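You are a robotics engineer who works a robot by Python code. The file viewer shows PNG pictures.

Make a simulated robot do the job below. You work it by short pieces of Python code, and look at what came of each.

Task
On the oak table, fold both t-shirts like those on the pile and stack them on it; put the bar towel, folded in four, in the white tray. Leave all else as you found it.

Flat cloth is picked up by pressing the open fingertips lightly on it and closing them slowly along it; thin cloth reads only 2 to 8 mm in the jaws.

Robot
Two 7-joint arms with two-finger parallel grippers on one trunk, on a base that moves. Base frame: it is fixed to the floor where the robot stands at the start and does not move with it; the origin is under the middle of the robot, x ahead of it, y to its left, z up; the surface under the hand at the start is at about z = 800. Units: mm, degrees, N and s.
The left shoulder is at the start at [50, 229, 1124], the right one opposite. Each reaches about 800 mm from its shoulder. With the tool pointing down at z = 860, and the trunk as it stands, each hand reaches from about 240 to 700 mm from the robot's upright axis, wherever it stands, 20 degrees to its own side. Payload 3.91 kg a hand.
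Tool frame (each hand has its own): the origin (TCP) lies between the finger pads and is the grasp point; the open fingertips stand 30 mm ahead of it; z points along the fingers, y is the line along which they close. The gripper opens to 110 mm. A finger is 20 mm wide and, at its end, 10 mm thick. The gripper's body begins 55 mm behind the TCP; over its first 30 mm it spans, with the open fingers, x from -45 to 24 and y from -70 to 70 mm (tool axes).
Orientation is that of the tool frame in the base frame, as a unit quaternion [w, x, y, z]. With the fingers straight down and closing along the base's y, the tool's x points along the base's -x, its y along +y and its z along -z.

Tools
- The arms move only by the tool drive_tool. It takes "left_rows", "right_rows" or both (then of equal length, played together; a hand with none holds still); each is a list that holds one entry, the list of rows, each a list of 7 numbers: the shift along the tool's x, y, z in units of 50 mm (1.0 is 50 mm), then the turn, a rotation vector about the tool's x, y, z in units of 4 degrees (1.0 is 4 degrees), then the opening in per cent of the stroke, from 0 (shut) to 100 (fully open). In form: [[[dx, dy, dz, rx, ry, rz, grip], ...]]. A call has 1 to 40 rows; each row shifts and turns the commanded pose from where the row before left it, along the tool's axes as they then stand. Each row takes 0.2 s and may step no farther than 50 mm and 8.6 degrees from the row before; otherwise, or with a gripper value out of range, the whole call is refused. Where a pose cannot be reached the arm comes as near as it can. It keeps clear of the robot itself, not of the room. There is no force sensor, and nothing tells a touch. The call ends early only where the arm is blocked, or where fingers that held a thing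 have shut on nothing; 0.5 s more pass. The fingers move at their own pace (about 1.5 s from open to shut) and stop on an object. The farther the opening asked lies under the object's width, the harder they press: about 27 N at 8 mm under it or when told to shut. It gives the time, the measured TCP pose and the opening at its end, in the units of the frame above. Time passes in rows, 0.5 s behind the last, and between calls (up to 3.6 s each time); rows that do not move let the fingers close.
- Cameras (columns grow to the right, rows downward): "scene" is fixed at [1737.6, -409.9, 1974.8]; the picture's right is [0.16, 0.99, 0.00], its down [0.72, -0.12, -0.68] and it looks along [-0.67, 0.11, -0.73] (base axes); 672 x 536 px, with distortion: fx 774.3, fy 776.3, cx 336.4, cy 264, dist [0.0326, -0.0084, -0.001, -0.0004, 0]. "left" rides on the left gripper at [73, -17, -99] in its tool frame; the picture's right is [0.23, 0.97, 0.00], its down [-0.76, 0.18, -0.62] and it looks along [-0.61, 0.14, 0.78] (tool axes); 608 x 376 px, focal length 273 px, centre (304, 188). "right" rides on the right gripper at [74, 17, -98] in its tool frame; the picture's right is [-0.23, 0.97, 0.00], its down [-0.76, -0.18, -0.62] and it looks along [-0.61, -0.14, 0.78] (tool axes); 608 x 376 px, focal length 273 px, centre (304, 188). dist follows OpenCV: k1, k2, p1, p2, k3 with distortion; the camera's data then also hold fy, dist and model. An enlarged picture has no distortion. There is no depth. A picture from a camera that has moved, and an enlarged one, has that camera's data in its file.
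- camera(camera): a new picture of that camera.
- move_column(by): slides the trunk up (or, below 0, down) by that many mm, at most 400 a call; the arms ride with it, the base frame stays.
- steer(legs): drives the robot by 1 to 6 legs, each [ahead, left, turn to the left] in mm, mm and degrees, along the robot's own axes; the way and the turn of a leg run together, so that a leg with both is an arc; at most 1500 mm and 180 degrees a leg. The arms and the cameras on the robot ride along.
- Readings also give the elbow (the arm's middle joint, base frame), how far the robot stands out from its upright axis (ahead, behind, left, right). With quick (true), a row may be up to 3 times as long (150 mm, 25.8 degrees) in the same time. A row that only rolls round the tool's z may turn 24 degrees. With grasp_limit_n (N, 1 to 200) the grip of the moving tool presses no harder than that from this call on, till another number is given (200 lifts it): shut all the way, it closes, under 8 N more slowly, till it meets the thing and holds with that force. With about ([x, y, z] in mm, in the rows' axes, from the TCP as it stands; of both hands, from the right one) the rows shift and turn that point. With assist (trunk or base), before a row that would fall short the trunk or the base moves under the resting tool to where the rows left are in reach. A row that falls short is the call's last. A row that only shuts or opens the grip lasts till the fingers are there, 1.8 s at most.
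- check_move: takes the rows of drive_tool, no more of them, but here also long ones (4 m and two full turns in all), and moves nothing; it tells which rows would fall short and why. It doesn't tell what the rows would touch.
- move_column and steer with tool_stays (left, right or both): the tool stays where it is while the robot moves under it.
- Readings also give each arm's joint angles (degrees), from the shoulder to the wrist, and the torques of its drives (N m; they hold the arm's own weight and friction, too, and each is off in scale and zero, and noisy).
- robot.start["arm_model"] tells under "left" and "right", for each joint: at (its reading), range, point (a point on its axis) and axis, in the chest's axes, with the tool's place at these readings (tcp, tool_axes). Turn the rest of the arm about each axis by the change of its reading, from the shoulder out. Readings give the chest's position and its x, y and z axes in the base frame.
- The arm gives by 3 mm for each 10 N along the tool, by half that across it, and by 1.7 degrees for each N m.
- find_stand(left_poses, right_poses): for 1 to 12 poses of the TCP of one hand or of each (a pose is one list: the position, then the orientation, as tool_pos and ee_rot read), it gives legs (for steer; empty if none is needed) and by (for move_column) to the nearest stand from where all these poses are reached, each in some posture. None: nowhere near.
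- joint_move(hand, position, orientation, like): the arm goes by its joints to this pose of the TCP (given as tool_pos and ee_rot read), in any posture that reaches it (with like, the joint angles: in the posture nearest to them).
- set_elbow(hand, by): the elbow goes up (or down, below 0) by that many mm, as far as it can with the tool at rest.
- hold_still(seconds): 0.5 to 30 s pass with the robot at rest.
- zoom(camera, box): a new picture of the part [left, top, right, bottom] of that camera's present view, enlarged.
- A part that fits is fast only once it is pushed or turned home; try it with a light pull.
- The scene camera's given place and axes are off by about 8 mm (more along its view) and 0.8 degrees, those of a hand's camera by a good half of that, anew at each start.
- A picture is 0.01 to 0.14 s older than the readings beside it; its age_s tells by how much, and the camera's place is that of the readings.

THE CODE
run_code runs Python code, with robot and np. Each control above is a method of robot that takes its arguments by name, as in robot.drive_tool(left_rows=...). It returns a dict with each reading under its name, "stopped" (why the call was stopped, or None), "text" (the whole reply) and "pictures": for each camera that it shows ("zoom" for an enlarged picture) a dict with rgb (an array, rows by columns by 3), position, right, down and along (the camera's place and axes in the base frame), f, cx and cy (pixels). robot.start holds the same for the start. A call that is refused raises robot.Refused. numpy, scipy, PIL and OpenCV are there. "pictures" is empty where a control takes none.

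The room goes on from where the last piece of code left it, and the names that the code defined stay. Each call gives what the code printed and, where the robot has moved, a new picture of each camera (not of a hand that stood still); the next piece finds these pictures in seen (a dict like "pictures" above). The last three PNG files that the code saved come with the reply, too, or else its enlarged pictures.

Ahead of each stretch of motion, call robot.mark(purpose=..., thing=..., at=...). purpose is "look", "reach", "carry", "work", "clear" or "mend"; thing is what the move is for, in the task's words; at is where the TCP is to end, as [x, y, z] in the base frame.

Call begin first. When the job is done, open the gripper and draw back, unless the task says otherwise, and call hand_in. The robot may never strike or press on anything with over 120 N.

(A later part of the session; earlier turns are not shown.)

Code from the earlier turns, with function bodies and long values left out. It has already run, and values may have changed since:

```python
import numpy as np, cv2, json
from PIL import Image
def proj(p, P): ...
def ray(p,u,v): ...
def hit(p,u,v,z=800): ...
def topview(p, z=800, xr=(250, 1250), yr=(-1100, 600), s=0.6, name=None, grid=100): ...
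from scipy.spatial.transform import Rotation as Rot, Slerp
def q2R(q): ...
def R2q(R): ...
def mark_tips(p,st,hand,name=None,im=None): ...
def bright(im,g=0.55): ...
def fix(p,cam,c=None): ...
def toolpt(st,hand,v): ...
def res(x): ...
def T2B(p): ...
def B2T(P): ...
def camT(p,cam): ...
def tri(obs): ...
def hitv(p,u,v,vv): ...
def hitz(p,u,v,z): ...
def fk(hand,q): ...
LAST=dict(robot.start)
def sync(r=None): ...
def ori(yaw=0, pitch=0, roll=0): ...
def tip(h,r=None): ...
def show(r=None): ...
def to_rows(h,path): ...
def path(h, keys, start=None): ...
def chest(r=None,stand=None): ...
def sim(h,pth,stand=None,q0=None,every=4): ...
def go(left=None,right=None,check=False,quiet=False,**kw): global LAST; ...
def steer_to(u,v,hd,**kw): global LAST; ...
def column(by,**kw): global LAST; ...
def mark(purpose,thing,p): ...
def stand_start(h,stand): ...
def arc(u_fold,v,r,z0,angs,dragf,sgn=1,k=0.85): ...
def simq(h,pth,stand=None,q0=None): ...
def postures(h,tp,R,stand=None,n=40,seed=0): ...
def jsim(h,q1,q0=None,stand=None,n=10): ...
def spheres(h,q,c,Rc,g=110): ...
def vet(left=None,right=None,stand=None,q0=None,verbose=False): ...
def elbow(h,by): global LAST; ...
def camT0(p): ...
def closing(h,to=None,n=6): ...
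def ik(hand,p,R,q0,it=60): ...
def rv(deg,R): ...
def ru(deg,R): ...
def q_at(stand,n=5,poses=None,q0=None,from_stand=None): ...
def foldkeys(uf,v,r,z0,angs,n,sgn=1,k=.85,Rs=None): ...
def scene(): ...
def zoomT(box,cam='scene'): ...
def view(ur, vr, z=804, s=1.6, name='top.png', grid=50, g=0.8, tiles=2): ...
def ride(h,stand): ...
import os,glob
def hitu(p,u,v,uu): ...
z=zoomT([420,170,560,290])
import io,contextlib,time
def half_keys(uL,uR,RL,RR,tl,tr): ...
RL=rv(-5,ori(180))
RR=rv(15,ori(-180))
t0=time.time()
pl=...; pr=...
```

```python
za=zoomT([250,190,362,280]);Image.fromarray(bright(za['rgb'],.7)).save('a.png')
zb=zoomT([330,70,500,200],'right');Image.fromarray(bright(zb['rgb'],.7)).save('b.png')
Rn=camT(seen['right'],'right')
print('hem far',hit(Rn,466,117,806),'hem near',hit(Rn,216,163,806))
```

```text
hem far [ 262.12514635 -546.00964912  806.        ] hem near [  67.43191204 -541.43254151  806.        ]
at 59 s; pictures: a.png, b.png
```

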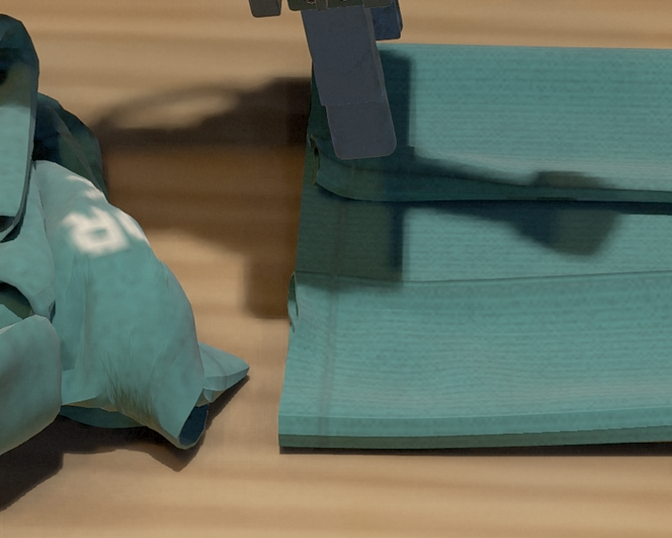

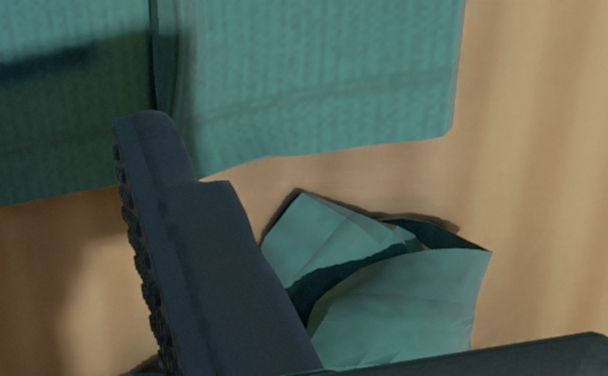

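```python
mark('reach','flat t-shirt',(252,-529,830))
RL=ori(180);RR=rv(8,ori(-180))
pl=path('left',[(5,(235,-280,900),ori(122),40),(5,(262,-450,885),ori(158),38),(5,(253,-527,832),RL,36)])
pr=path('right',[(5,(95,-515,885),rv(4,ori(-125)),40),(5,(80,-520,870),rv(8,ori(-160)),38),(5,(84,-527,832),RR,36)])
q=vet(pl,pr);go(pl,pr,check=True);r=go(pl,pr)
```

```text
ik err L/R [0.2 0.2] | clear hands 51@14 wall 47@1 handle/sill 114 table 107 | joint margin [22. 16.]
  end q [  56.   32.  -78.   99. -119.   88.   68.] [  62.   -5. -103.  103. -127.   90.  108.] elbows [ 126. -255. 1072.] [ 130. -817. 1074.]
max step 39.9 mm 7.2 deg
every row is in reach
t 62.8 stopped None | robot [-178. -615.] -3.5 chest z 1222.1 out [520.0, 300.0, 420.0, 300.0]
  left tip [ 252.7 -527.8  831.5] err [-0.3 -0.8 -0.5] rot err 0.3 open 37.4 elbow [  90. -278. 1012.] q [40, 26, -57, 99, -132, 100, 60] tq [11.8, 1.28, 4.96, 4.71]
  right tip [  83.  -527.7  831. ] err [-1.  -0.7 -1. ] rot err 0.1 open 35.4 elbow [ 102. -824. 1029.] q [52, -3, -95, 103, -136, 98, 102] tq [6.41, -2.6, 3.42, 3.3]
at 63 s; pictures: scene, right, left
```

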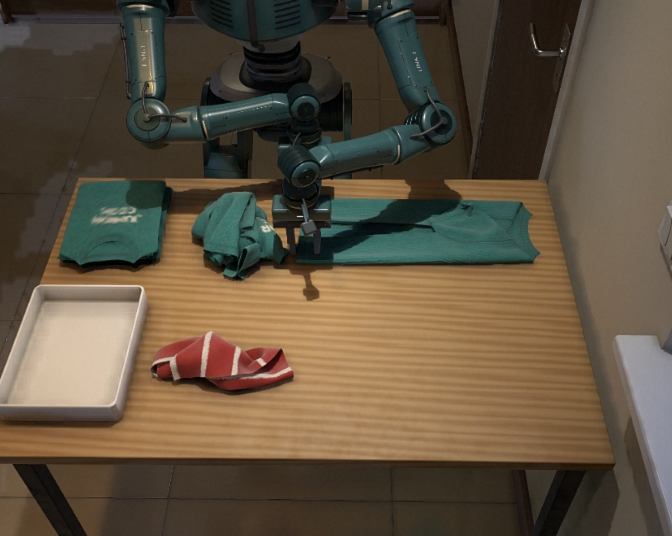

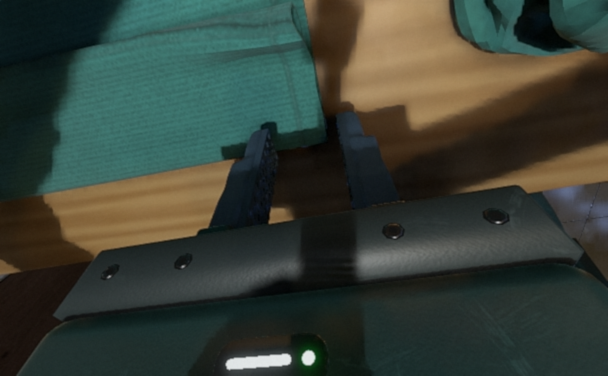

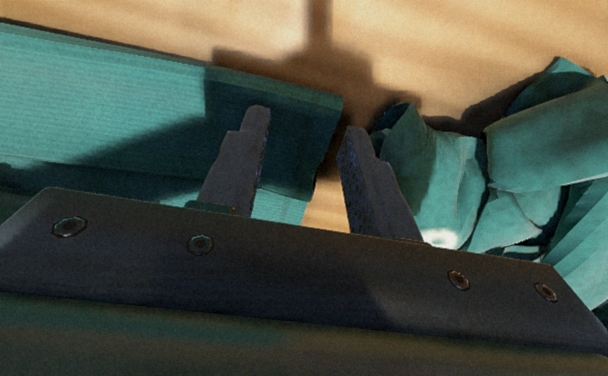

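```python
Lc=camT(seen['left'],'left');Rc_=camT(seen['right'],'right')
print('L far corner',hit(Lc,343,97,806),'hem',hit(Lc,312,198,806),'crumple',hit(Lc,413,103,825),hit(Lc,372,125,806))
print('R near corner',hit(Rc_,325,141,806),'hem',hit(Rc_,307,30,808))
def overlay(cam,h,pts,name,box=(200,50,420,200)):
    p=zoomT(box,cam);im=bright(p['rgb'],.7)
    for P in pts: cv2.polylines(im,[np.round(proj(p,P)*16).astype(np.int32)],True,(255,0,0),1,cv2.LINE_AA,4)
    Image.fromarray(im).save(name)
def feet(t,R,o): return [[np.array(t)+R@np.array([a,s*(o/2+b),0]) for a,b in ((-10,0),(10,0),(10,10),(-10,10))] for s in (-1,1)]
overlay('left','left',feet(tip('left',LAST),RL,37.4)+feet((253,-528,803),RL,37),'a.png')
overlay('right','right',feet(tip('right',LAST),RR,35.4)+feet((84,-528,803),RR,36),'b.png')
```

```text
L far corner [ 266.82856987 -544.37764435  806.        ] hem [ 190.97194166 -545.83350167  806.        ] crumple [ 277.92080326 -574.6262553   825.        ] [ 254.60138156 -566.60714936  806.        ]
R near corner [  67.89082752 -535.67623959  806.        ] hem [ 130.70855822 -538.29400759  808.        ]
at 63 s; pictures: a.png, b.png
```

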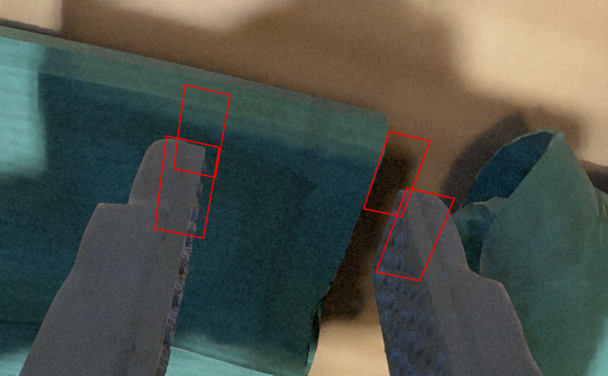

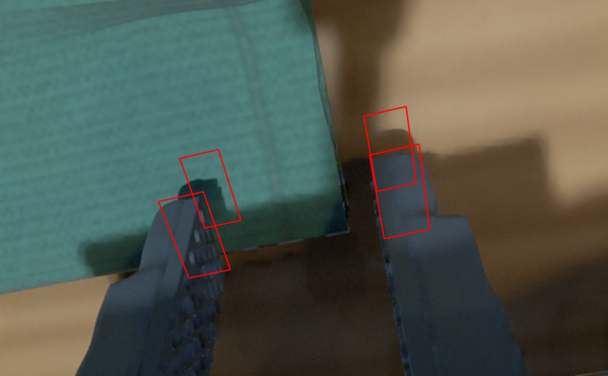

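```python
def pinch_keys(p,d,o,z=799.5,n0=4):
    # land at p, then close with the inner finger (in direction d from the centre) staying put
    p=np.array([p[0],p[1],z],float);d=np.array([d[0],d[1],0.])
    return [(n0,p+[0,0,8],None,o),(2,p,None,o),(4,p+d*(o-14)/2,None,14),(1,p+d*(o-7)/2,None,0),(2,None,None,0)]
pl=path('left',pinch_keys((252,-532),(0,1),37.4,n0=3))
pr=path('right',pinch_keys((84,-526),(0,1),36,z=801,n0=3))
r=go(pl,pr)
```

```text
t 65.3 stopped None | robot [-178. -615.] -3.5 chest z 1222.4 out [520.0, 300.0, 430.0, 300.0]
  left tip [ 252.6 -520.9  804.9] err [ 0.6 -4.1  5.4] rot err 0.6 open 6.4 elbow [  80. -272. 1007.] q [38, 27, -58, 97, -134, 95, 58] tq [6.36, 4.04, 2.31, 1.69]
  right tip [  83.3 -512.5  805.3] err [-0.7 -1.   4.3] rot err 0.2 open 7.2 elbow [  94. -811. 1022.] q [50, -6, -97, 97, -138, 94, 100] tq [3.7, -2.68, 1.43, 1.15]
at 65 s; pictures: scene, right, left
```

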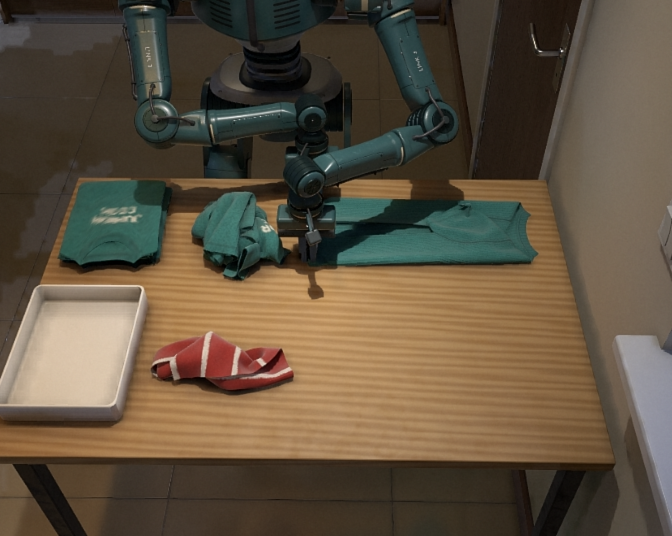

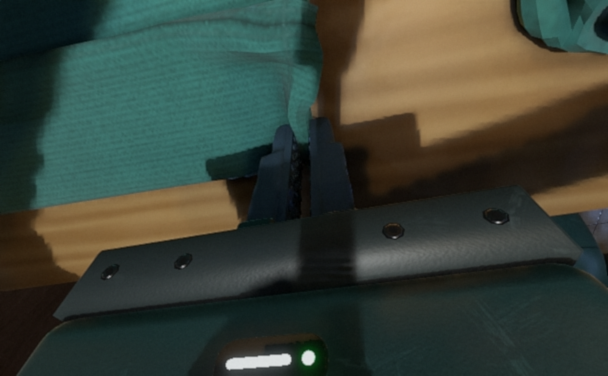

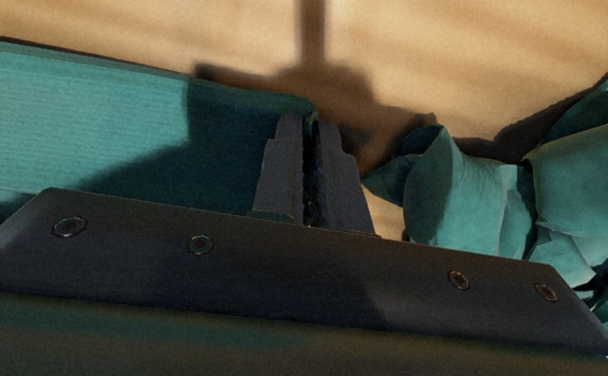

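```python
mark('work','flat t-shirt',(168,-290,848))
pl=path('left',[(3,(252,-523,845),None,None),(4,(252,-548,920),ru(-8,RL),None),(5,(252,-590,1000),ru(-16,RL),None)])
pr=path('right',[(3,(84,-518,845),None,None),(4,(84,-543,920),None,None),(5,(84,-585,1000),None,None)])
q=vet(pl,pr);r=go(pl,pr)
view((-20,400),(-620,20),z=806)
```

```text
ik err L/R [0.1 0.1] | clear hands 39@0 wall 207@6 handle/sill 285 table 90 | joint margin [23. 16.]
  end q [ 70.  32. -68. 108. -99.  90.  75.] [ 93.   3. -93. 123. -96.  90. 116.] elbows [ 154. -255. 1136.] [ 167. -863. 1237.]
t 68.1 stopped None | robot [-178. -615.] -3.5 chest z 1222.4 out [520.0, 300.0, 430.0, 300.0]
  left tip [ 251.7 -590.7  999.2] err [-0.3 -0.7 -0.8] rot err 0.3 open 4.1 elbow [ 147. -275. 1092.] q [60, 28, -56, 108, -106, 100, 73] tq [13.58, 0.15, 5.83, 2.68]
  right tip [  83.7 -585.8 1000. ] err [-0.3 -0.8 -0. ] rot err 0.3 open 7.0 elbow [ 167. -862. 1193.] q [84, 3, -87, 123, -101, 99, 115] tq [7.17, -0.51, 4.02, -0.13]
at 69 s; pictures: scene, right, left, top.png
```

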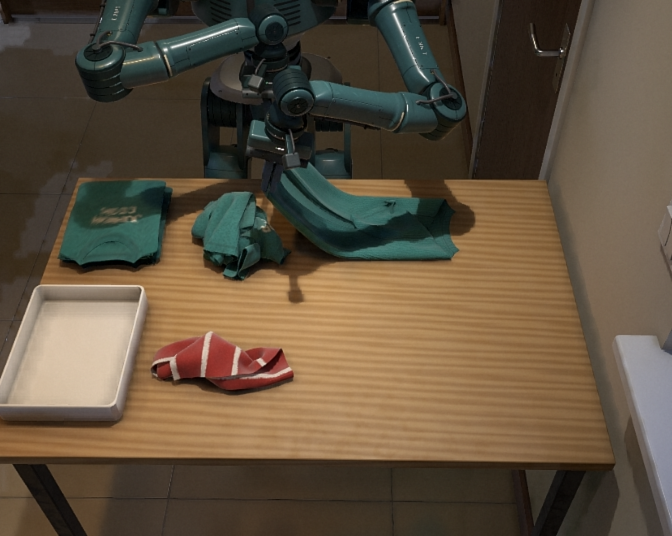

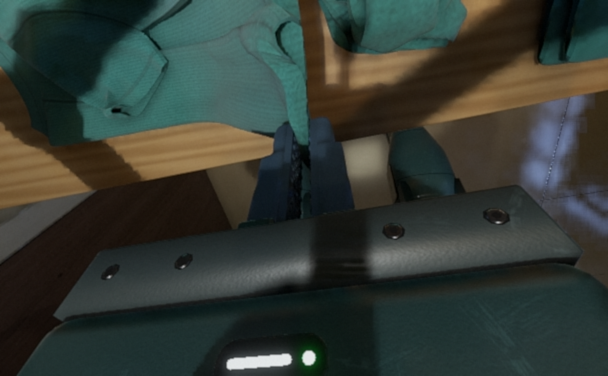

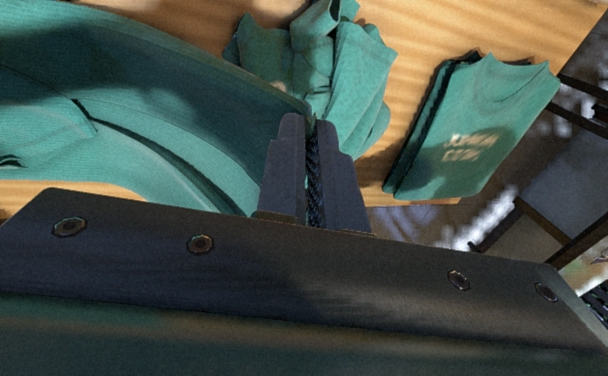

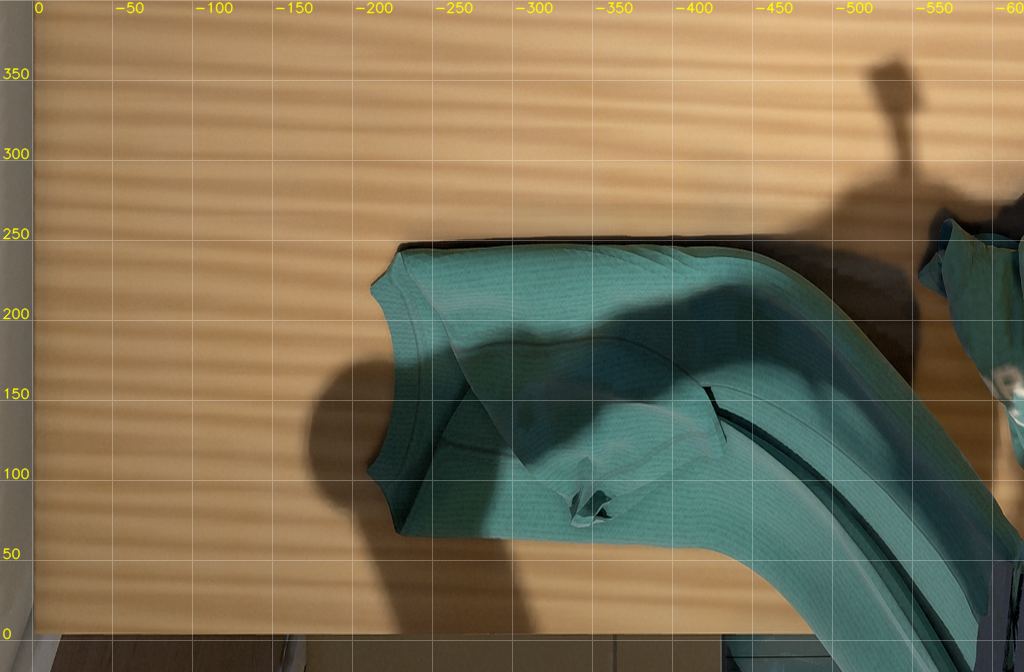

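```python
stand=(-190,-562,11,1222);q0=q_at(stand)
def mk(tl,tr):
    vz=[(-510,1025),(-410,1005),(-320,925),(-278,855),(-266,822)]
    aL=[-14,-10,-7,-5,-5];aR=[tr*.25,tr*.55,tr*.85,tr,tr]
    us=[(249,81),(246,78),(244,76),(243,75),(243,75)]
    pl=path('left',[(n,(u[0],v-3,z),ru(a,RL),None) for n,u,(v,z),a in zip((3,3,4,3,2),us,vz,aL)])
    pr=path('right',[(n,(u[1],v+2,z),ru(a,RR),None) for n,u,(v,z),a in zip((3,3,4,3,2),us,vz,aR)])
    return pl,pr
pl,pr=mk(0,36);q=vet(pl,pr,stand=stand,q0=q0,verbose=True)
```

```text
0 [  0.   0.  51. 217. 277. 276.  25.   5.] [ 110. -252. 1159.] [ 208. -830. 1248.] [ 77.   7. -73.  87. -98.  90.  66.] [ 95.  24. -92. 139. -95.  89. 126.]
1 [  0.   0.  52. 195. 273. 285.  25.   8.] [ 106. -230. 1170.] [ 210. -814. 1250.] [ 79.  11. -74.  89. -95.  90.  65.] [ 95.  21. -90. 136. -95.  87. 127.]
2 [  0.   0.  53. 172. 265. 289.  25.  11.] [  98. -207. 1177.] [ 212. -796. 1248.] [ 81.  16. -75.  92. -93.  90.  64.] [ 95.  18. -90. 133. -97.  86. 128.]
3 [  0.   0.  55. 148. 255. 286.  25.  14.] [  88. -183. 1182.] [ 213. -775. 1241.] [ 81.  20. -76.  94. -91.  90.  62.] [  94.   14.  -90.  130. -101.   83.  129.]
4 [  0.   0.  57. 125. 243. 275.  25.  18.] [  74. -160. 1183.] [ 212. -752. 1231.] [ 81.  25. -78.  96. -91.  90.  59.] [  92.   10.  -91.  126. -105.   81.  130.]
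5 [  0.   0.  59. 107. 230. 261.  25.  22.] [  61. -142. 1181.] [ 210. -734. 1220.] [ 81.  30. -78.  97. -91.  90.  56.] [  90.    7.  -92.  122. -110.   78.  130.]
6 [  0.   0.  61.  92. 218. 244.  26.  25.] [  48. -127. 1176.] [ 208. -719. 1207.] [ 79.  33. -79.  98. -92.  89.  53.] [  87.    4.  -94.  119. -115.   75.  131.]
7 [  0.   0.  63.  80. 204. 220.  27.  24.] [  36. -115. 1169.] [ 204. -706. 1190.] [ 78.  36. -80.  98. -94.  88.  50.] [  85.    1.  -97.  115. -120.   71.  132.]
8 [  0.   0.  63.  71. 191. 193.  29.  22.] [  25. -106. 1161.] [ 198. -696. 1172.] [ 76.  38. -81.  97. -96.  86.  47.] [  81.   -1.  -99.  111. -126.   68.  132.]
9 [  0.   0.  64.  65. 180. 167.  31.  20.] [  16. -100. 1154.] [ 194. -685. 1167.] [ 74.  40. -82.  96. -98.  84.  44.] [  81.   -3. -104.  108. -130.   62.  135.]
10 [  0.   0.  65.  61. 171. 140.  33.  18.] [   9.  -96. 1147.] [ 187. -674. 1152.] [ 72.  41. -83.  95. -99.  82.  42.] [  78.   -5. -107.  103. -134.   58.  136.]
11 [  0.   0.  65.  59. 163. 113.  36.  16.] [   3.  -94. 1139.] [ 179. -667. 1132.] [  70.   42.  -84.   93. -101.   79.   39.] [  74.   -7. -109.   99. -139.   54.  137.]
12 [  0.   0.  66.  60. 156.  88.  38.  15.] [  -0.  -95. 1132.] [ 171. -664. 1113.] [  68.   42.  -85.   91. -103.   77.   37.] [  70.   -8. -110.   95. -143.   51.  137.]
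13 [  0.   0.  66.  60. 151.  71.  40.  14.] [  -3.  -95. 1125.] [ 164. -658. 1103.] [  66.   42.  -86.   89. -103.   75.   36.] [  68.   -9. -111.   91. -144.   49.  137.]
14 [  0.   0.  66.  62. 148.  55.  42.  13.] [  -4.  -97. 1119.] [ 158. -653. 1095.] [  65.   42.  -86.   87. -104.   73.   34.] [  67.  -10. -112.   88. -145.   48.  136.]
ik err L/R [0.2 0.1] | clear hands 51@0 wall 59@11 handle/sill 148 table 55 | joint margin [25.  5.]
  end q [  65.   42.  -86.   87. -104.   73.   34.] [  67.  -10. -112.   88. -145.   48.  136.] elbows [  -4.  -97. 1119.] [ 158. -653. 1095.]
at 69 s; pictures: none, as the robot has not moved
```

```python
pl=path('left',[(5,(248,-480,1020),ru(-12,RL),None)]);pr=path('right',[(5,(80,-475,1020),ru(14,RR),None)])
q=vet(pl,pr);r=go(pl,pr)
r=steer_to(-192,-562,11,tool_stays='both')
vz=[(-400,1000),(-320,925),(-278,855),(-266,822)];aL=[-10,-7,-5,-5];aR=[21,31,36,36];us=[(246,78),(244,76),(243,75),(243,75)]
pl=path('left',[(n,(u[0],v-3,z),ru(a,RL),None) for n,u,(v,z),a in zip((3,4,3,2),us,vz,aL)])
pr=path('right',[(n,(u[1],v+2,z),ru(a,RR),None) for n,u,(v,z),a in zip((3,4,3,2),us,vz,aR)])
q=vet(pl,pr);rr=go(pl,pr,check=True)
if 'every row' in rr['text']:
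    r=go(pl,pr);view((-20,400),(-620,-100),z=812)
```

```text
ik err L/R [0.1 0.1] | clear hands 50@0 wall 138@4 handle/sill 286 table 266 | joint margin [22. 16.]
  end q [ 77.  51. -71. 115. -89.  90.  66.] [  93.   -7.  -90.  113. -101.   80.  119.] elbows [ 109. -173. 1180.] [ 167. -805. 1236.]
t 70.0 stopped None | robot [-178. -615.] -3.5 chest z 1222.8 out [510.0, 300.0, 510.0, 300.0]
  left tip [ 247.7 -480.7 1020. ] err [-0.3 -0.7 -0. ] rot err 0.1 open 4.1 elbow [ 109. -191. 1127.] q [62, 46, -53, 115, -96, 101, 66] tq [12.31, 1.98, 5.42, 1.77]
  right tip [  79.7 -475.1 1019.6] err [-0.3 -0.1 -0.4] rot err 0.3 open 7.0 elbow [ 164. -801. 1185.] q [82, -8, -84, 113, -108, 90, 116] tq [6.4, -0.27, 4.25, 0.47]
t 72.8 stopped None | robot [-201. -562.] 11.3 chest z 1222.8 out [560.0, 300.0, 370.0, 360.0]
  left tip [ 246.6 -478.2 1019.4] err [0. 0. 0.] rot err 0.0 open 4.1 elbow [  78. -206. 1133.] q [71, 16, -63, 92, -102, 101, 60] tq [14.78, -0.11, 5.89, 2.93]
  right tip [  78.2 -474.  1019.4] err [0. 0. 0.] rot err 0.0 open 7.0 elbow [ 203. -780. 1179.] q [81, 15, -82, 130, -107, 93, 124] tq [7.22, -0.43, 3.81, 0.21]
ik err L/R [0.  0.1] | clear hands 58@0 wall 64@8 handle/sill 147 table 55 | joint margin [21. 13.]
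  end q [  65.   41.  -86.   85. -104.   73.   33.] [  67.  -10. -113.   87. -144.   46.  136.] elbows [  -7. -102. 1120.] [ 153. -654. 1100.]
max step 28.9 mm 2.5 deg
every row is in reach
t 76.1 stopped None | robot [-201. -562.] 11.3 chest z 1223.1 out [590.0, 300.0, 480.0, 300.0]
  left tip [ 243.3 -268.3  822.1] err [0.3 0.7 0.1] rot err 0.1 open 4.6 elbow [ -19. -109. 1088.] q [56, 39, -72, 84, -111, 80, 31] tq [12.46, 2.63, 5.26, 3.15]
  right tip [  75.  -263.2  822. ] err [-0.   0.8  0. ] rot err 0.4 open 7.0 elbow [ 131. -675. 1048.] q [56, -7, -101, 87, -149, 54, 123] tq [6.52, -2.98, 3.65, 3.11]
at 76 s; pictures: scene, right, left, top.png
```

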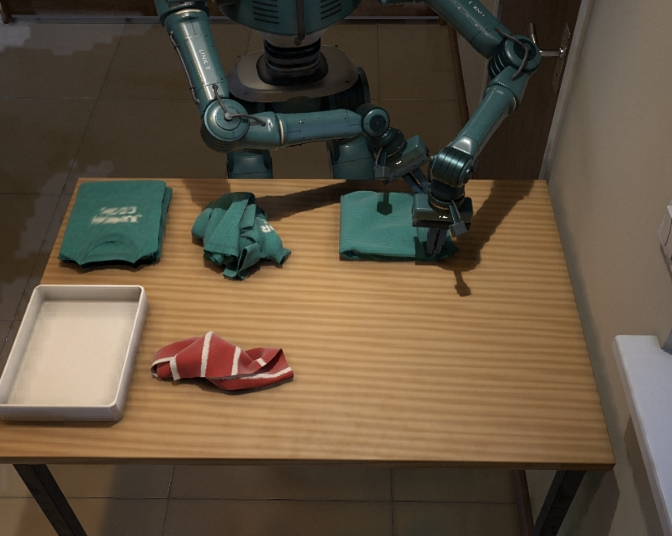

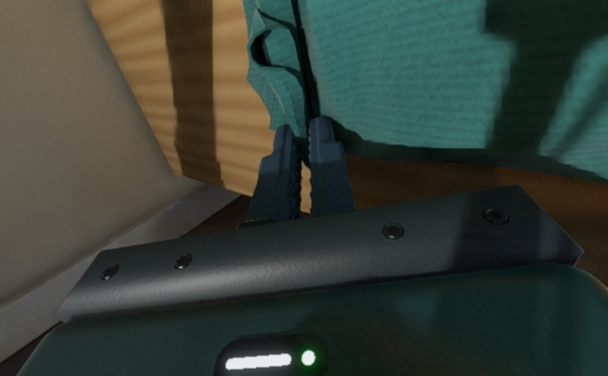

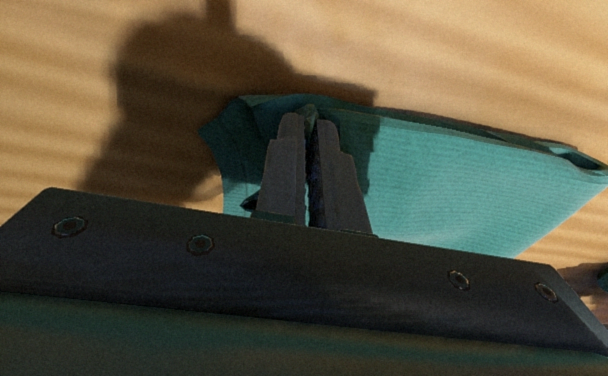

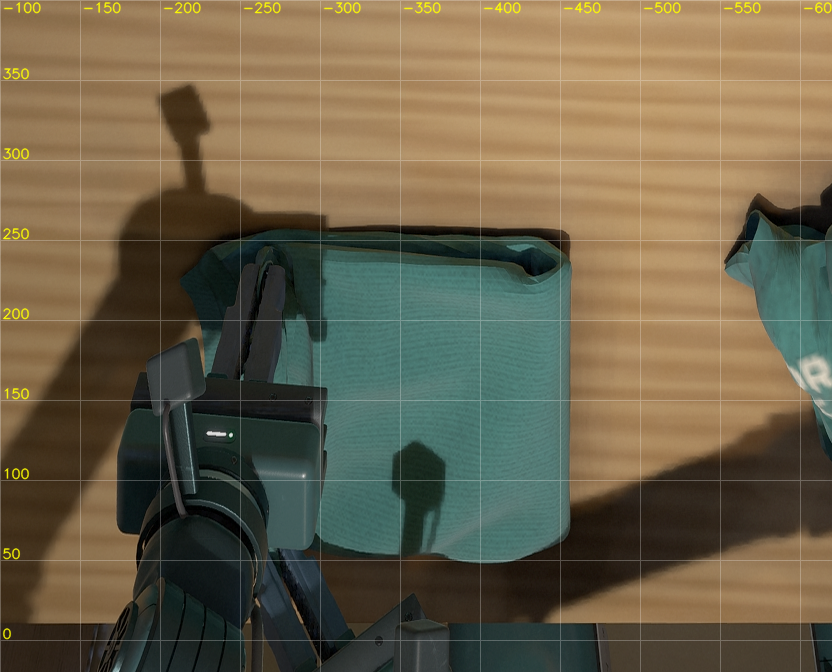

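```python
mark('clear','flat t-shirt',(165,-330,915))
pl=path('left',[(3,(243,-257,823),None,28),(3,(243,-228,826),None,34),(3,(246,-232,865),None,42),(4,(250,-330,890),ru(-3,RL),48)])
pr=path('right',[(3,(75,-252,830),None,28),(3,(75,-222,835),ru(40,RR),34),(3,(75,-232,872),ru(36,RR),42),(4,(76,-335,890),ru(22,RR),48)])
q=vet(pl,pr);r=go(pl,pr)
view((-20,400),(-620,-100),z=815)
z=zoomT([325,170,475,290]);Image.fromarray(bright(z['rgb'],.7)).save('a.png')
```

```text
ik err L/R [0.2 0.1] | clear hands 64@12 wall 56@8 handle/sill 114 table 58 | joint margin [25.  8.]
  end q [  63.   33.  -72.   91. -110.   90.   42.] [  74.   -4. -102.  103. -127.   69.  127.] elbows [  16. -130. 1106.] [ 179. -683. 1136.]
t 79.4 stopped None | robot [-201. -562.] 11.3 chest z 1222.0 out [580.0, 300.0, 460.0, 300.0]
  left tip [ 249.7 -329.5  890.2] err [-0.3  0.5  0.2] rot err 0.1 open 48.1 elbow [  16. -130. 1105.] q [63, 33, -72, 91, -110, 91, 42] tq [13.46, 1.67, 6.09, 2.79]
  right tip [  76.2 -335.1  890. ] err [ 0.2 -0.1  0. ] rot err 0.3 open 48.1 elbow [ 168. -693. 1098.] q [67, -2, -96, 103, -132, 75, 121] tq [7.1, -2.0, 4.26, 1.67]
at 79 s; pictures: scene, right, left, top.png, a.png
```

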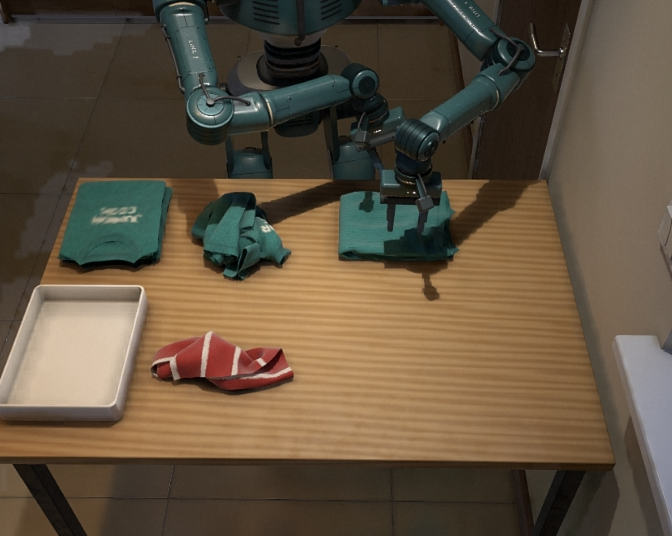

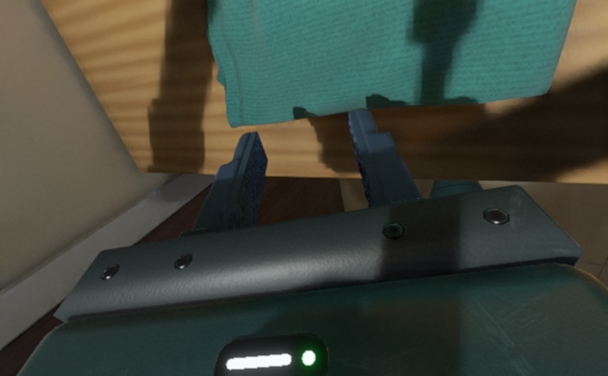

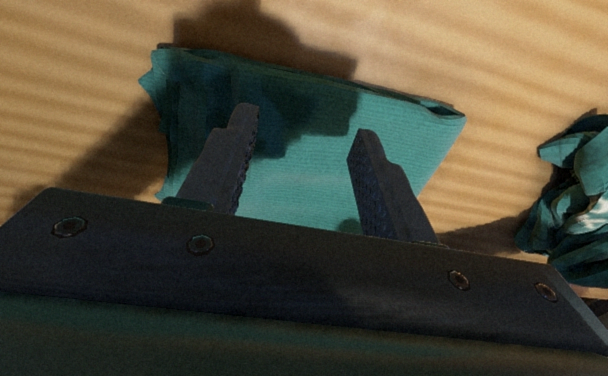

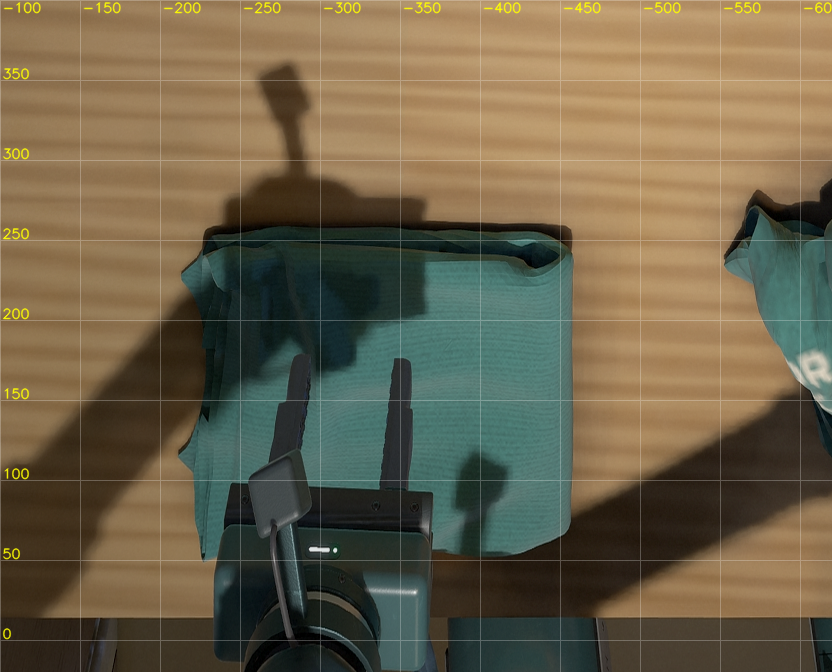

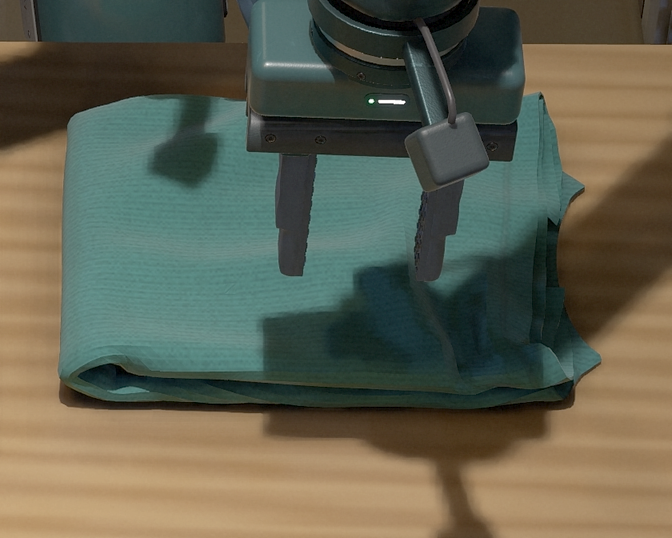

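```python
fs=sorted(f for f in os.listdir('pics') if f.endswith('left.json'));print(fs)
def load(f):
    d=json.load(open('pics/'+f));d=d.get('camera',d) if isinstance(d.get('camera',None),dict) else d
    p={k:(np.array(v) if isinstance(v,list) else v) for k,v in d.items()};p['rgb']=np.array(Image.open('pics/'+f.replace('.json','.png')).convert('RGB'));return p
for f in fs[-5:]:
    p=load(f);print(f,B2T(p['position']).round(0))
Lp=[load(f) for f in fs if abs(load(f)['position'][2]-1125)<25 and B2T(load(f)['position'])[0]>250]
print(len(Lp));Lp=camT(Lp[-1],'left')
Image.fromarray(cv2.resize(bright(Lp['rgb'][:300,330:],.6),None,fx=3,fy=3,interpolation=cv2.INTER_CUBIC)).save('a.png')
zp=zoomT([50,170,185,278]);Image.fromarray(bright(zp['rgb'],.7)).save('b.png')
```

```text
['000_left.json', '001_left.json', '020_left.json', '023_left.json', '025_left.json', '027_left.json', '029_left.json', '034_left.json', '036_left.json', '039_left.json', '045_left.json', '052_left.json', '059_left.json', '064_left.json', '067_left.json', '070_left.json', '077_left.json', '084_left.json', '089_left.json', '093_left.json', '099_left.json', '108_left.json', '115_left.json']
089_left.json [ 326. -510.  962.]
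093_left.json [ 324. -503.  936.]
099_left.json [ 325. -538. 1119.]
108_left.json [ 316. -239.  950.]
115_left.json [ 323. -305. 1019.]
1
at 79 s; pictures: a.png, b.png
```

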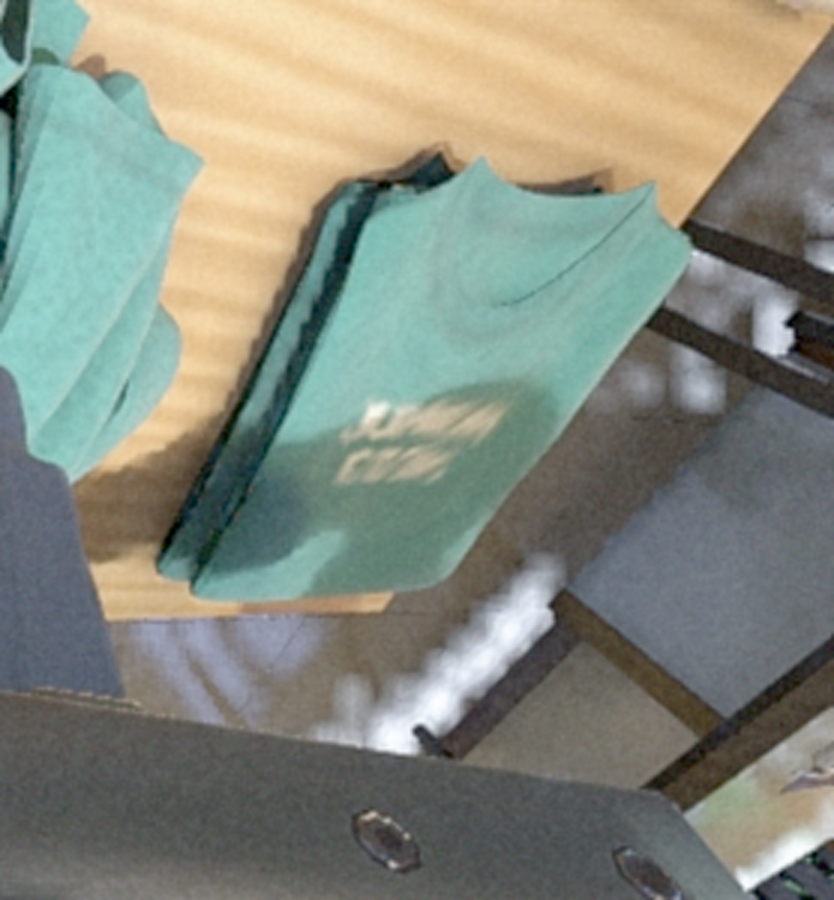

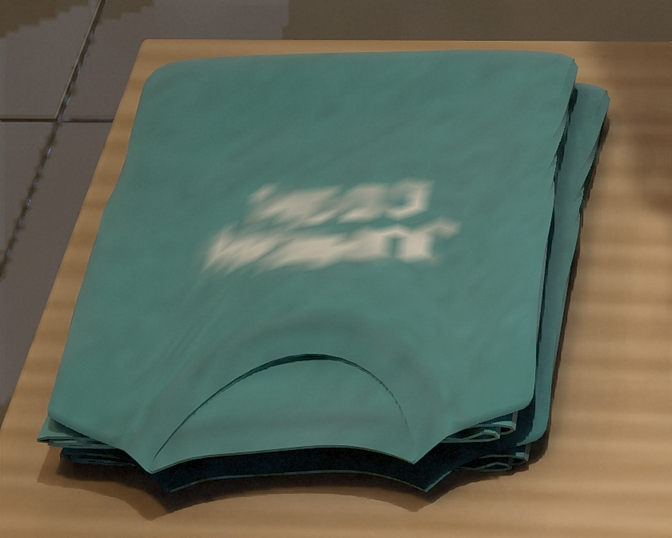

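```python
def L3(x,y): return (330+(x+.5)/3-.5,(y+.5)/3-.5)
for n,a,b in [('collar tip left',(483,157),(415,464)),('collar tip right',(654,184),(153,473)),('near left',(192,592),(574,57)),('near right',(440,585),(152,68)),('shoulder right',(690,248),(49,415)),('table corner',(393,594),(141,40)),('low near left',(160,567),(608,90))]:
    print(n,tri([(Lp,L3(*a)),(zp,b)]))
for uv in [(555,602),(445,755),(750,390)]: print(uv,hit(Lp,*L3(*uv),0),hit(Lp,*L3(*uv),100))
Rp=camT(load('099_right.json'),'right');Image.fromarray(cv2.resize(bright(Rp['rgb'],.5),None,fx=1.8,fy=1.8,interpolation=cv2.INTER_CUBIC)).save('a.png')
```

```text
collar tip left (array([ 291.64699581, -858.52773363,  843.59703288]), [3.6667916243214376, 3.6667916243215677])
collar tip right (array([ 297.20072511, -960.29983259,  844.26677842]), [4.122684398025105, 4.122684398024769])
near left (array([  69.96999832, -829.0975567 ,  855.88973436]), [0.6631031364356811, 0.6631031364355637])
near right (array([   75.29759464, -1009.59620069,   857.64477674]), [4.030963791490856, 4.030963791490806])
shoulder right (array([  276.27136262, -1003.54670699,   852.26234808]), [2.2073379309393104, 2.2073379309391203])
table corner (array([   34.12842431, -1030.91687779,   829.81870994]), [1.4760845188854508, 1.4760845188856357])
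low near left (array([  73.17712633, -816.66678147,  839.43935533]), [0.29954728720942214, 0.29954728720953594])
(555, 602) [ -839.48681931 -3179.40628267     0.        ] [ -735.78233093 -2942.19179926   100.        ]
(445, 755) [-1615.55241128 -3391.51716927     0.        ] [-1442.15124704 -3135.25349226   100.        ]
(750, 390) [ -129.14096276 -3150.14118374     0.        ] [  -89.23101111 -2915.55493193   100.        ]
at 79 s; pictures: a.png
```

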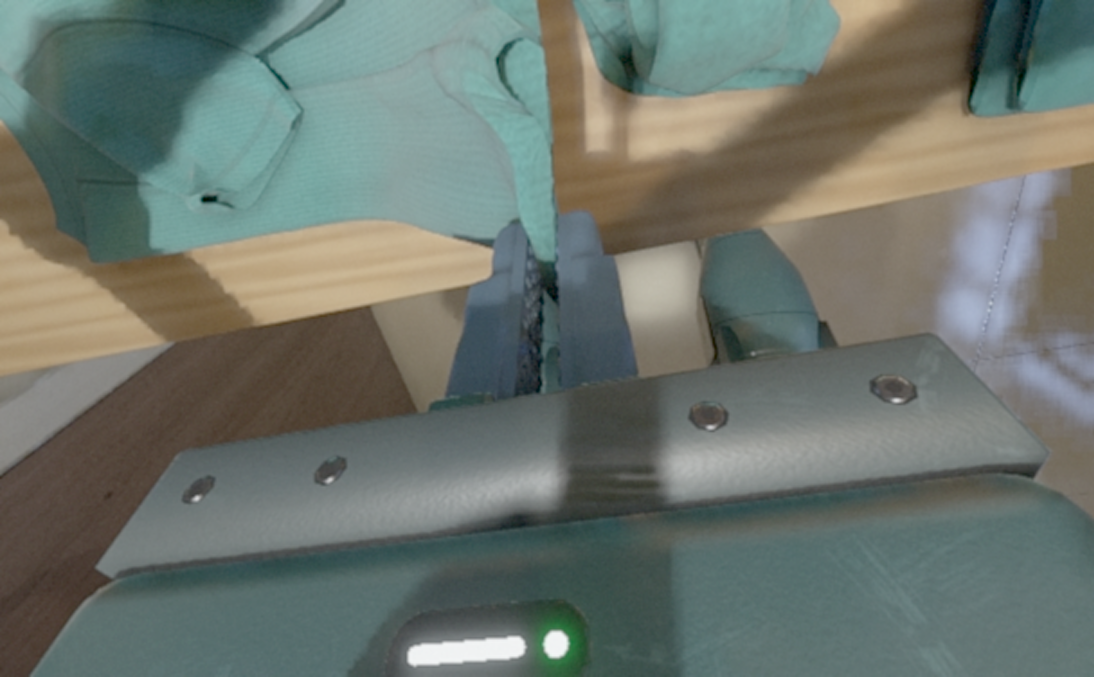

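```python
for n,b in [('collar l',(415,464)),('collar r',(153,473)),('near l',(574,57)),('near r',(150,66)),('sh r',(49,415)),('sh l',(533,400))]: print(n,hit(zp,*b,829).round(0))
def pair(c,ang,half,RLb,RRb):
    # two hands either side of c; ang: turn of the pair about z from the in-line start (left = far)
    Z=Rot.from_euler('z',ang,degrees=True).as_matrix();d=Z@np.array([half,0,0.])
    return (np.array(c)+d,Z@RLb),(np.array(c)-d,Z@RRb)
RL=ori(180);RR=rv(8,ori(-180))
def carry(seq,half=78):
    kl=[];kr=[]
    for n,c,ang,tilt,sp in seq:
        (a,Ra),(b,Rb)=pair(c,ang,half,ru(-tilt,rv(-sp,ori(180))),ru(-tilt,rv(sp+8,ori(-180))))
        kl.append((n,a,Ra,None));kr.append((n,b,Rb,None))
    return kl,kr
kl,kr=carry([(4,(158,-440,835),0,0,0),(1,(158,-440,803),0,0,0),(4,(158,-415,900),0,0,0),(4,(165,-390,1060),5,0,0),(4,(200,-440,1100),50,15,0),(4,(200,-490,1100),101,45,0)])
pl=path('left',kl);pr=path('right',kr);q=vet(pl,pr,verbose=True)
```

```text
collar l [ 283. -861.  829.]
collar r [ 288. -964.  829.]
near l [  41. -839.  829.]
near r [   48. -1024.   829.]
sh r [  257. -1014.   829.]
sh l [ 247. -820.  829.]
0 [  0.   0.  51. 116. 189. 145.  25.  25.] [  34. -151. 1104.] [ 177. -711. 1107.] [  64.   28.  -76.   92. -111.   90.   49.] [  69.    2.  -98.  108. -128.   79.  122.]
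1 [  0.   0.  42. 139. 204. 139.  25.  27.] [  46. -174. 1095.] [ 180. -722. 1108.] [  64.   23.  -78.   91. -113.   90.   53.] [  69.    4.  -99.  110. -126.   82.  121.]
2 [  0.   0.  36. 158. 214. 126.  26.  27.] [  52. -193. 1086.] [ 179. -723. 1106.] [  62.   20.  -80.   88. -116.   89.   55.] [  69.    4. -102.  109. -124.   84.  120.]
3 [  0.   0.  31. 168. 217. 110.  28.  24.] [  53. -203. 1078.] [ 174. -710. 1101.] [  61.   18.  -81.   86. -118.   87.   56.] [  68.    1. -104.  104. -122.   86.  119.]
4 [  0.   0.  35. 174. 216.  78.  31.  24.] [  48. -209. 1066.] [ 167. -709. 1086.] [  58.   17.  -83.   82. -120.   84.   54.] [  65.    1. -107.  100. -125.   83.  118.]
5 [  0.   0.  33. 170. 215.  87.  30.  24.] [  49. -205. 1069.] [ 168. -707. 1090.] [  59.   17.  -82.   84. -119.   85.   55.] [  66.    1. -106.  101. -124.   84.  118.]
6 [  0.   0.  30. 161. 213. 111.  28.  23.] [  50. -196. 1079.] [ 171. -701. 1101.] [  61.   19.  -81.   87. -117.   87.   55.] [  68.   -0. -103.  102. -122.   86.  118.]
7 [  0.   0.  28. 149. 214. 143.  25.  21.] [  53. -184. 1097.] [ 175. -693. 1115.] [  64.   21.  -80.   90. -114.   90.   56.] [  70.   -2. -100.  103. -118.   90.  119.]
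8 [  0.   0.  29. 137. 220. 175.  25.  20.] [  59. -172. 1126.] [ 182. -684. 1145.] [  70.   23.  -83.   93. -108.   90.   58.] [  76.   -3.  -99.  104. -112.   90.  120.]
9 [  0.   0.  31. 126. 230. 214.  25.  19.] [  63. -161. 1164.] [ 187. -676. 1182.] [  78.   25.  -86.   95. -101.   90.   60.] [  83.   -4.  -97.  105. -105.   90.  120.]
10 [  0.   0.  32. 117. 246. 262.  25.  18.] [  63. -152. 1209.] [ 188. -672. 1226.] [ 87.  27. -89.  96. -92.  90.  61.] [ 91.  -5. -94. 105. -97.  90. 119.]
11 [  0.   0.  31. 113. 259. 307.  25.  18.] [  59. -148. 1251.] [ 184. -671. 1267.] [ 96.  28. -93.  96. -85.  90.  60.] [ 98.  -5. -91. 104. -89.  90. 116.]
12 [  0.   0.  30. 113. 268. 335.  25.  18.] [  55. -148. 1277.] [ 180. -673. 1292.] [102.  28. -95.  95. -80.  90.  60.] [103.  -5. -90. 102. -85.  90. 113.]
13 [  0.   0.  30. 103. 265. 347.  27.  19.] [  46. -138. 1281.] [ 176. -681. 1315.] [103.  31. -94.  96. -79.  88.  70.] [108.  -4. -91. 103. -81.  90. 101.]
14 [  0.   0.  28.  93. 262. 357.  29.  24.] [  37. -128. 1285.] [ 177. -708. 1333.] [104.  33. -93.  98. -78.  86.  81.] [111.   1. -92. 107. -80.  90.  88.]
15 [  0.   0.  33.  84. 258. 362.  32.  25.] [  28. -119. 1287.] [ 178. -742. 1347.] [104.  35. -92. 100. -79.  83.  93.] [114.   7. -93. 112. -80.  90.  75.]
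16 [  0.   0.  41.  75. 254. 362.  36.  25.] [  19. -110. 1287.] [ 178. -771. 1353.] [105.  37. -92. 103. -81.  79. 105.] [115.  13. -95. 116. -81.  90.  61.]
17 [  0.   0.  40.  64. 251. 352.  31.  21.] [   6.  -99. 1291.] [ 175. -794. 1357.] [107.  41. -94. 113. -91.  74. 125.] [117.  17. -97. 123. -89.  89.  53.]
18 [  0.   0.  36.  61. 235. 342.  21.  13.] [  11.  -96. 1261.] [ 172. -823. 1357.] [  99.   41.  -86.  123. -106.   81.  148.] [118.  22. -99. 131. -99.  87.  43.]
19 [  0.   0.  35.  85. 214. 328.   8.   6.] [  36. -120. 1185.] [ 166. -859. 1352.] [  81.   34.  -69.  132. -124.  102.  164.] [ 118.   29. -103.  138. -110.   83.   32.]
20 [ 20.   0.  50. 117. 206. 273.   1.   1.] [  46. -152. 1130.] [ 155. -901. 1340.] [  69.   27.  -64.  139. -141.  114.  171.] [ 118.   37. -108.  143. -123.   77.   20.]
ik err L/R [20.2  0.2] | clear hands 28@14 wall 61@18 handle/sill 189 table 78 | joint margin [1. 1.]
  end q [  69.   27.  -64.  139. -141.  114.  171.] [ 118.   37. -108.  143. -123.   77.   20.] elbows [  46. -152. 1130.] [ 155. -901. 1340.]
at 79 s; pictures: none, as the robot has not moved
```

```python
kl,kr=carry([(4,(158,-440,835),0,0,-2),(1,(158,-440,803),0,0,-2),(4,(158,-415,900),0,0,-2),(4,(175,-390,1050),5,0,-2),(4,(225,-440,1090),40,10,-2),(4,(255,-472,1095),76,20,-2)])
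pl=path('left',kl);pr=path('right',kr);q=vet(pl,pr)
for stand in [(-340,-1100,25,1277),(-360,-1120,25,1277),(-330,-1150,30,1277)]:
    c,Rc=chest(stand=stand);st_={}
    for h in ('left','right'):
        t,R,_,_=fk(h,q[h]);st_[h]=(c+Rc@(t+30*R[:,2]),Rc@R,0)
    print(stand,st_['left'][0].round(0),st_['right'][0].round(0))
    kl,kr=carry([(4,(290,-922,1090),90,30,-2),(2,(285,-922,1050),90,30,-2),(3,(180,-922,965),90,35,-2),(3,(110,-922,890),90,42,-2),(2,(68,-922,845),90,48,-2),(2,(20,-922,850),90,48,-2)])
    q2=vet(path('left',kl,start=st_['left']),path('right',kr,start=st_['right']),stand=stand,q0=q,verbose=stand[0]==-360)
```

```text
ik err L/R [0.1 0.2] | clear hands 23@7 wall 97@20 handle/sill 187 table 78 | joint margin [25. 19.]
  end q [ 95.  32. -82. 105. -99.  88. 138.] [112.  28. -97. 117. -92.  86.  22.] elbows [  47. -132. 1250.] [ 180. -851. 1324.]
(-340, -1100, 25, 1277) [  78. -826. 1150.] [  78. -982. 1150.]
ik err L/R [45.1  0.1] | clear hands 30@12 wall 581@15 handle/sill 534 table 80 | joint margin [1. 7.]
  end q [  59.   40. -103.  111. -163.   53.  166.] [  77.   -4. -140.  109. -148.   94.   71.] elbows [-276. -616. 1142.] [   57. -1129.  1194.]
(-360, -1120, 25, 1277) [  58. -846. 1150.] [   58. -1002.  1150.]
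0 [  0.   0.  31. 650. 648. 390.  33.  33.] [-180. -685. 1298.] [   81. -1324.  1360.] [  94.   20.  -84.   83. -103.   82.  129.] [ 108.   31. -101.  105.  -98.   82.    8.]
1 [  0.   0.  31. 699. 691. 373.  32.  38.] [-144. -734. 1289.] [   85. -1320.  1345.] [  92.    9.  -84.   61. -105.   75.  119.] [ 105.   30. -103.   93. -102.   77.   -2.]
2 [  0.   0.  31. 746. 734. 353.  22.  43.] [-121. -781. 1281.] [   88. -1310.  1332.] [  90.   -1.  -84.   42. -105.   69.  109.] [ 102.   29. -104.   84. -105.   72.   -8.]
3 [  0.   0.  31. 762. 745. 333.  19.  41.] [-115. -797. 1270.] [   89. -1306.  1323.] [  88.   -4.  -84.   36. -106.   64.  107.] [ 100.   28. -106.   81. -108.   69.   -8.]
4 [  0.   0.  31. 760. 740. 314.  20.  41.] [-117. -795. 1261.] [   91. -1305.  1314.] [  87.   -3.  -85.   37. -107.   62.  108.] [  99.   28. -106.   82. -110.   68.   -7.]
5 [  0.   0.  31. 755. 732. 293.  21.  39.] [-119. -790. 1250.] [   92. -1304.  1305.] [  85.   -2.  -86.   39. -108.   61.  109.] [  97.   28. -108.   82. -112.   66.   -5.]
6 [  0.   0.  31. 718. 691. 264.  28.  37.] [-136. -753. 1235.] [   92. -1306.  1296.] [  82.    5.  -89.   53. -113.   58.  119.] [  95.   28. -110.   88. -118.   66.    3.]
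7 [  0.   0.  31. 676. 646. 232.  38.  34.] [-165. -711. 1221.] [   93. -1304.  1285.] [  79.   15.  -92.   71. -121.   56.  131.] [  93.   28. -113.   96. -126.   68.   15.]
8 [  0.   0.  31. 652. 615. 200.  32.  30.] [-194. -687. 1190.] [   92. -1291.  1275.] [  73.   21.  -89.   82. -132.   57.  137.] [  91.   25. -117.  102. -132.   70.   25.]
9 [  0.   0.  31. 642. 597. 171.  23.  25.] [-219. -677. 1161.] [   91. -1276.  1260.] [  66.   25.  -87.   89. -141.   57.  141.] [  89.   23. -120.  104. -139.   73.   33.]
10 [  0.   0.  31. 640. 588. 142.  13.  20.] [-248. -675. 1126.] [   87. -1258.  1244.] [  57.   28.  -82.   93. -151.   57.  142.] [  86.   19. -123.  105. -144.   76.   40.]
11 [  0.   0.  31. 645. 588. 114.   4.  16.] [-281. -680. 1091.] [   81. -1238.  1227.] [  47.   30.  -76.   96. -160.   56.  141.] [  83.   15. -126.  105. -148.   79.   47.]
12 [ 10.   0.  32. 624. 573.  80.   1.  12.] [-269. -659. 1127.] [   70. -1212.  1207.] [  57.   33.  -95.   97. -163.   48.  158.] [  79.    9. -131.  102. -152.   82.   53.]
13 [ 24.   0.  46. 750. 706.  82.   1.  11.] [-399. -818.  975.] [   56. -1187.  1194.] [   5.   13.  -26.   98. -163.   49.   91.] [  77.    4. -135.  101. -153.   86.   59.]
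14 [ 22.   0.  39. 758. 710. 109.   1.  11.] [-407. -947.  971.] [   50. -1174.  1191.] [  -7.   -9.   -4.  102. -163.   52.   58.] [  77.    1. -136.  102. -151.   89.   62.]
15 [ 19.   0.  38. 760. 708. 260.   1.  10.] [ -400. -1010.   990.] [   41. -1157.  1193.] [ -12.  -21.    5.  108. -163.   54.   42.] [  77.   -2. -137.  104. -149.   91.   66.]
ik err L/R [24.   0.2] | clear hands 31@0 wall 624@12 handle/sill 573 table 80 | joint margin [ 1. 10.]
  end q [ -12.  -21.    5.  108. -163.   54.   42.] [  77.   -2. -137.  104. -149.   91.   66.] elbows [ -400. -1010.   990.] [   41. -1157.  1193.]
(-330, -1150, 30, 1277) [  62. -841. 1150.] [  76. -996. 1150.]
ik err L/R [11.3  0.1] | clear hands 30@1 wall 656@10 handle/sill 606 table 80 | joint margin [ 1. 11.]
  end q [ -10.   -4.   -7.  108. -163.   54.   60.] [  76.   -6. -136.  103. -144.   95.   69.] elbows [-420. -966.  969.] [   60. -1138.  1187.]
at 79 s; pictures: none, as the robot has not moved
```

```python
kl,kr=carry([(4,(156,-440,835),0,0,0),(1,(156,-440,803),0,0,0),(4,(156,-415,900),0,0,0),(4,(175,-390,1050),5,0,0),(4,(225,-440,1110),40,8,0),(4,(250,-472,1140),76,15,0)],half=79)
pl=path('left',kl);pr=path('right',kr);q=vet(pl,pr)
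for stand in [(-340,-1100,25,1222),(-360,-1080,20,1222),(-370,-1150,30,1222)]:
    c,Rc=chest(stand=stand);st_={}
    for h in ('left','right'):
        t,R,_,_=fk(h,q[h]);st_[h]=(c+Rc@(t+30*R[:,2]),Rc@R,0)
    print(stand,st_['left'][0].round(0),st_['right'][0].round(0))
    kl,kr=carry([(4,(290,-922,1090),90,25,0),(2,(285,-922,1050),90,25,0),(3,(180,-922,965),90,25,0),(3,(110,-922,890),90,25,0),(2,(68,-922,845),90,25,0),(2,(20,-922,850),90,20,0)],half=79)
    q2=vet(path('left',kl,start=st_['left']),path('right',kr,start=st_['right']),stand=stand,q0=q)
```

```text
ik err L/R [0.1 0.2] | clear hands 29@13 wall 106@20 handle/sill 188 table 78 | joint margin [25. 18.]
  end q [110.  30. -92.  98. -82.  85. 133.] [113.  30. -90. 113. -84.  89.  17.] elbows [  37. -141. 1317.] [ 173. -865. 1331.]
(-340, -1100, 25, 1222) [  73. -826. 1140.] [  73. -984. 1140.]
ik err L/R [0.1 0.1] | clear hands 42@2 wall 597@15 handle/sill 537 table 94 | joint margin [18. 23.]
  end q [  53.   36.  -79.  112. -137.   77.  140.] [  82.   23. -117.  121. -134.   76.   44.] elbows [-269. -632. 1067.] [  107. -1257.  1171.]
(-360, -1080, 20, 1222) [  75. -843. 1140.] [   61. -1001.  1140.]
ik err L/R [0.2 0. ] | clear hands 42@1 wall 587@15 handle/sill 527 table 94 | joint margin [21. 26.]
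  end q [  49.   36.  -74.  112. -139.   80.  142.] [  82.   23. -117.  118. -134.   73.   37.] elbows [-259. -622. 1055.] [   72. -1277.  1174.]
(-370, -1150, 30, 1222) [  18. -841. 1140.] [  31. -999. 1140.]
ik err L/R [27.6  0.1] | clear hands 36@3 wall 636@15 handle/sill 585 table 94 | joint margin [ 5. 28.]
  end q [  70.   32.  -95.   99. -124.   63.  134.] [  83.   22. -116.  113. -130.   73.   42.] elbows [-292. -671. 1127.] [   90. -1265.  1177.]
at 79 s; pictures: none, as the robot has not moved
```

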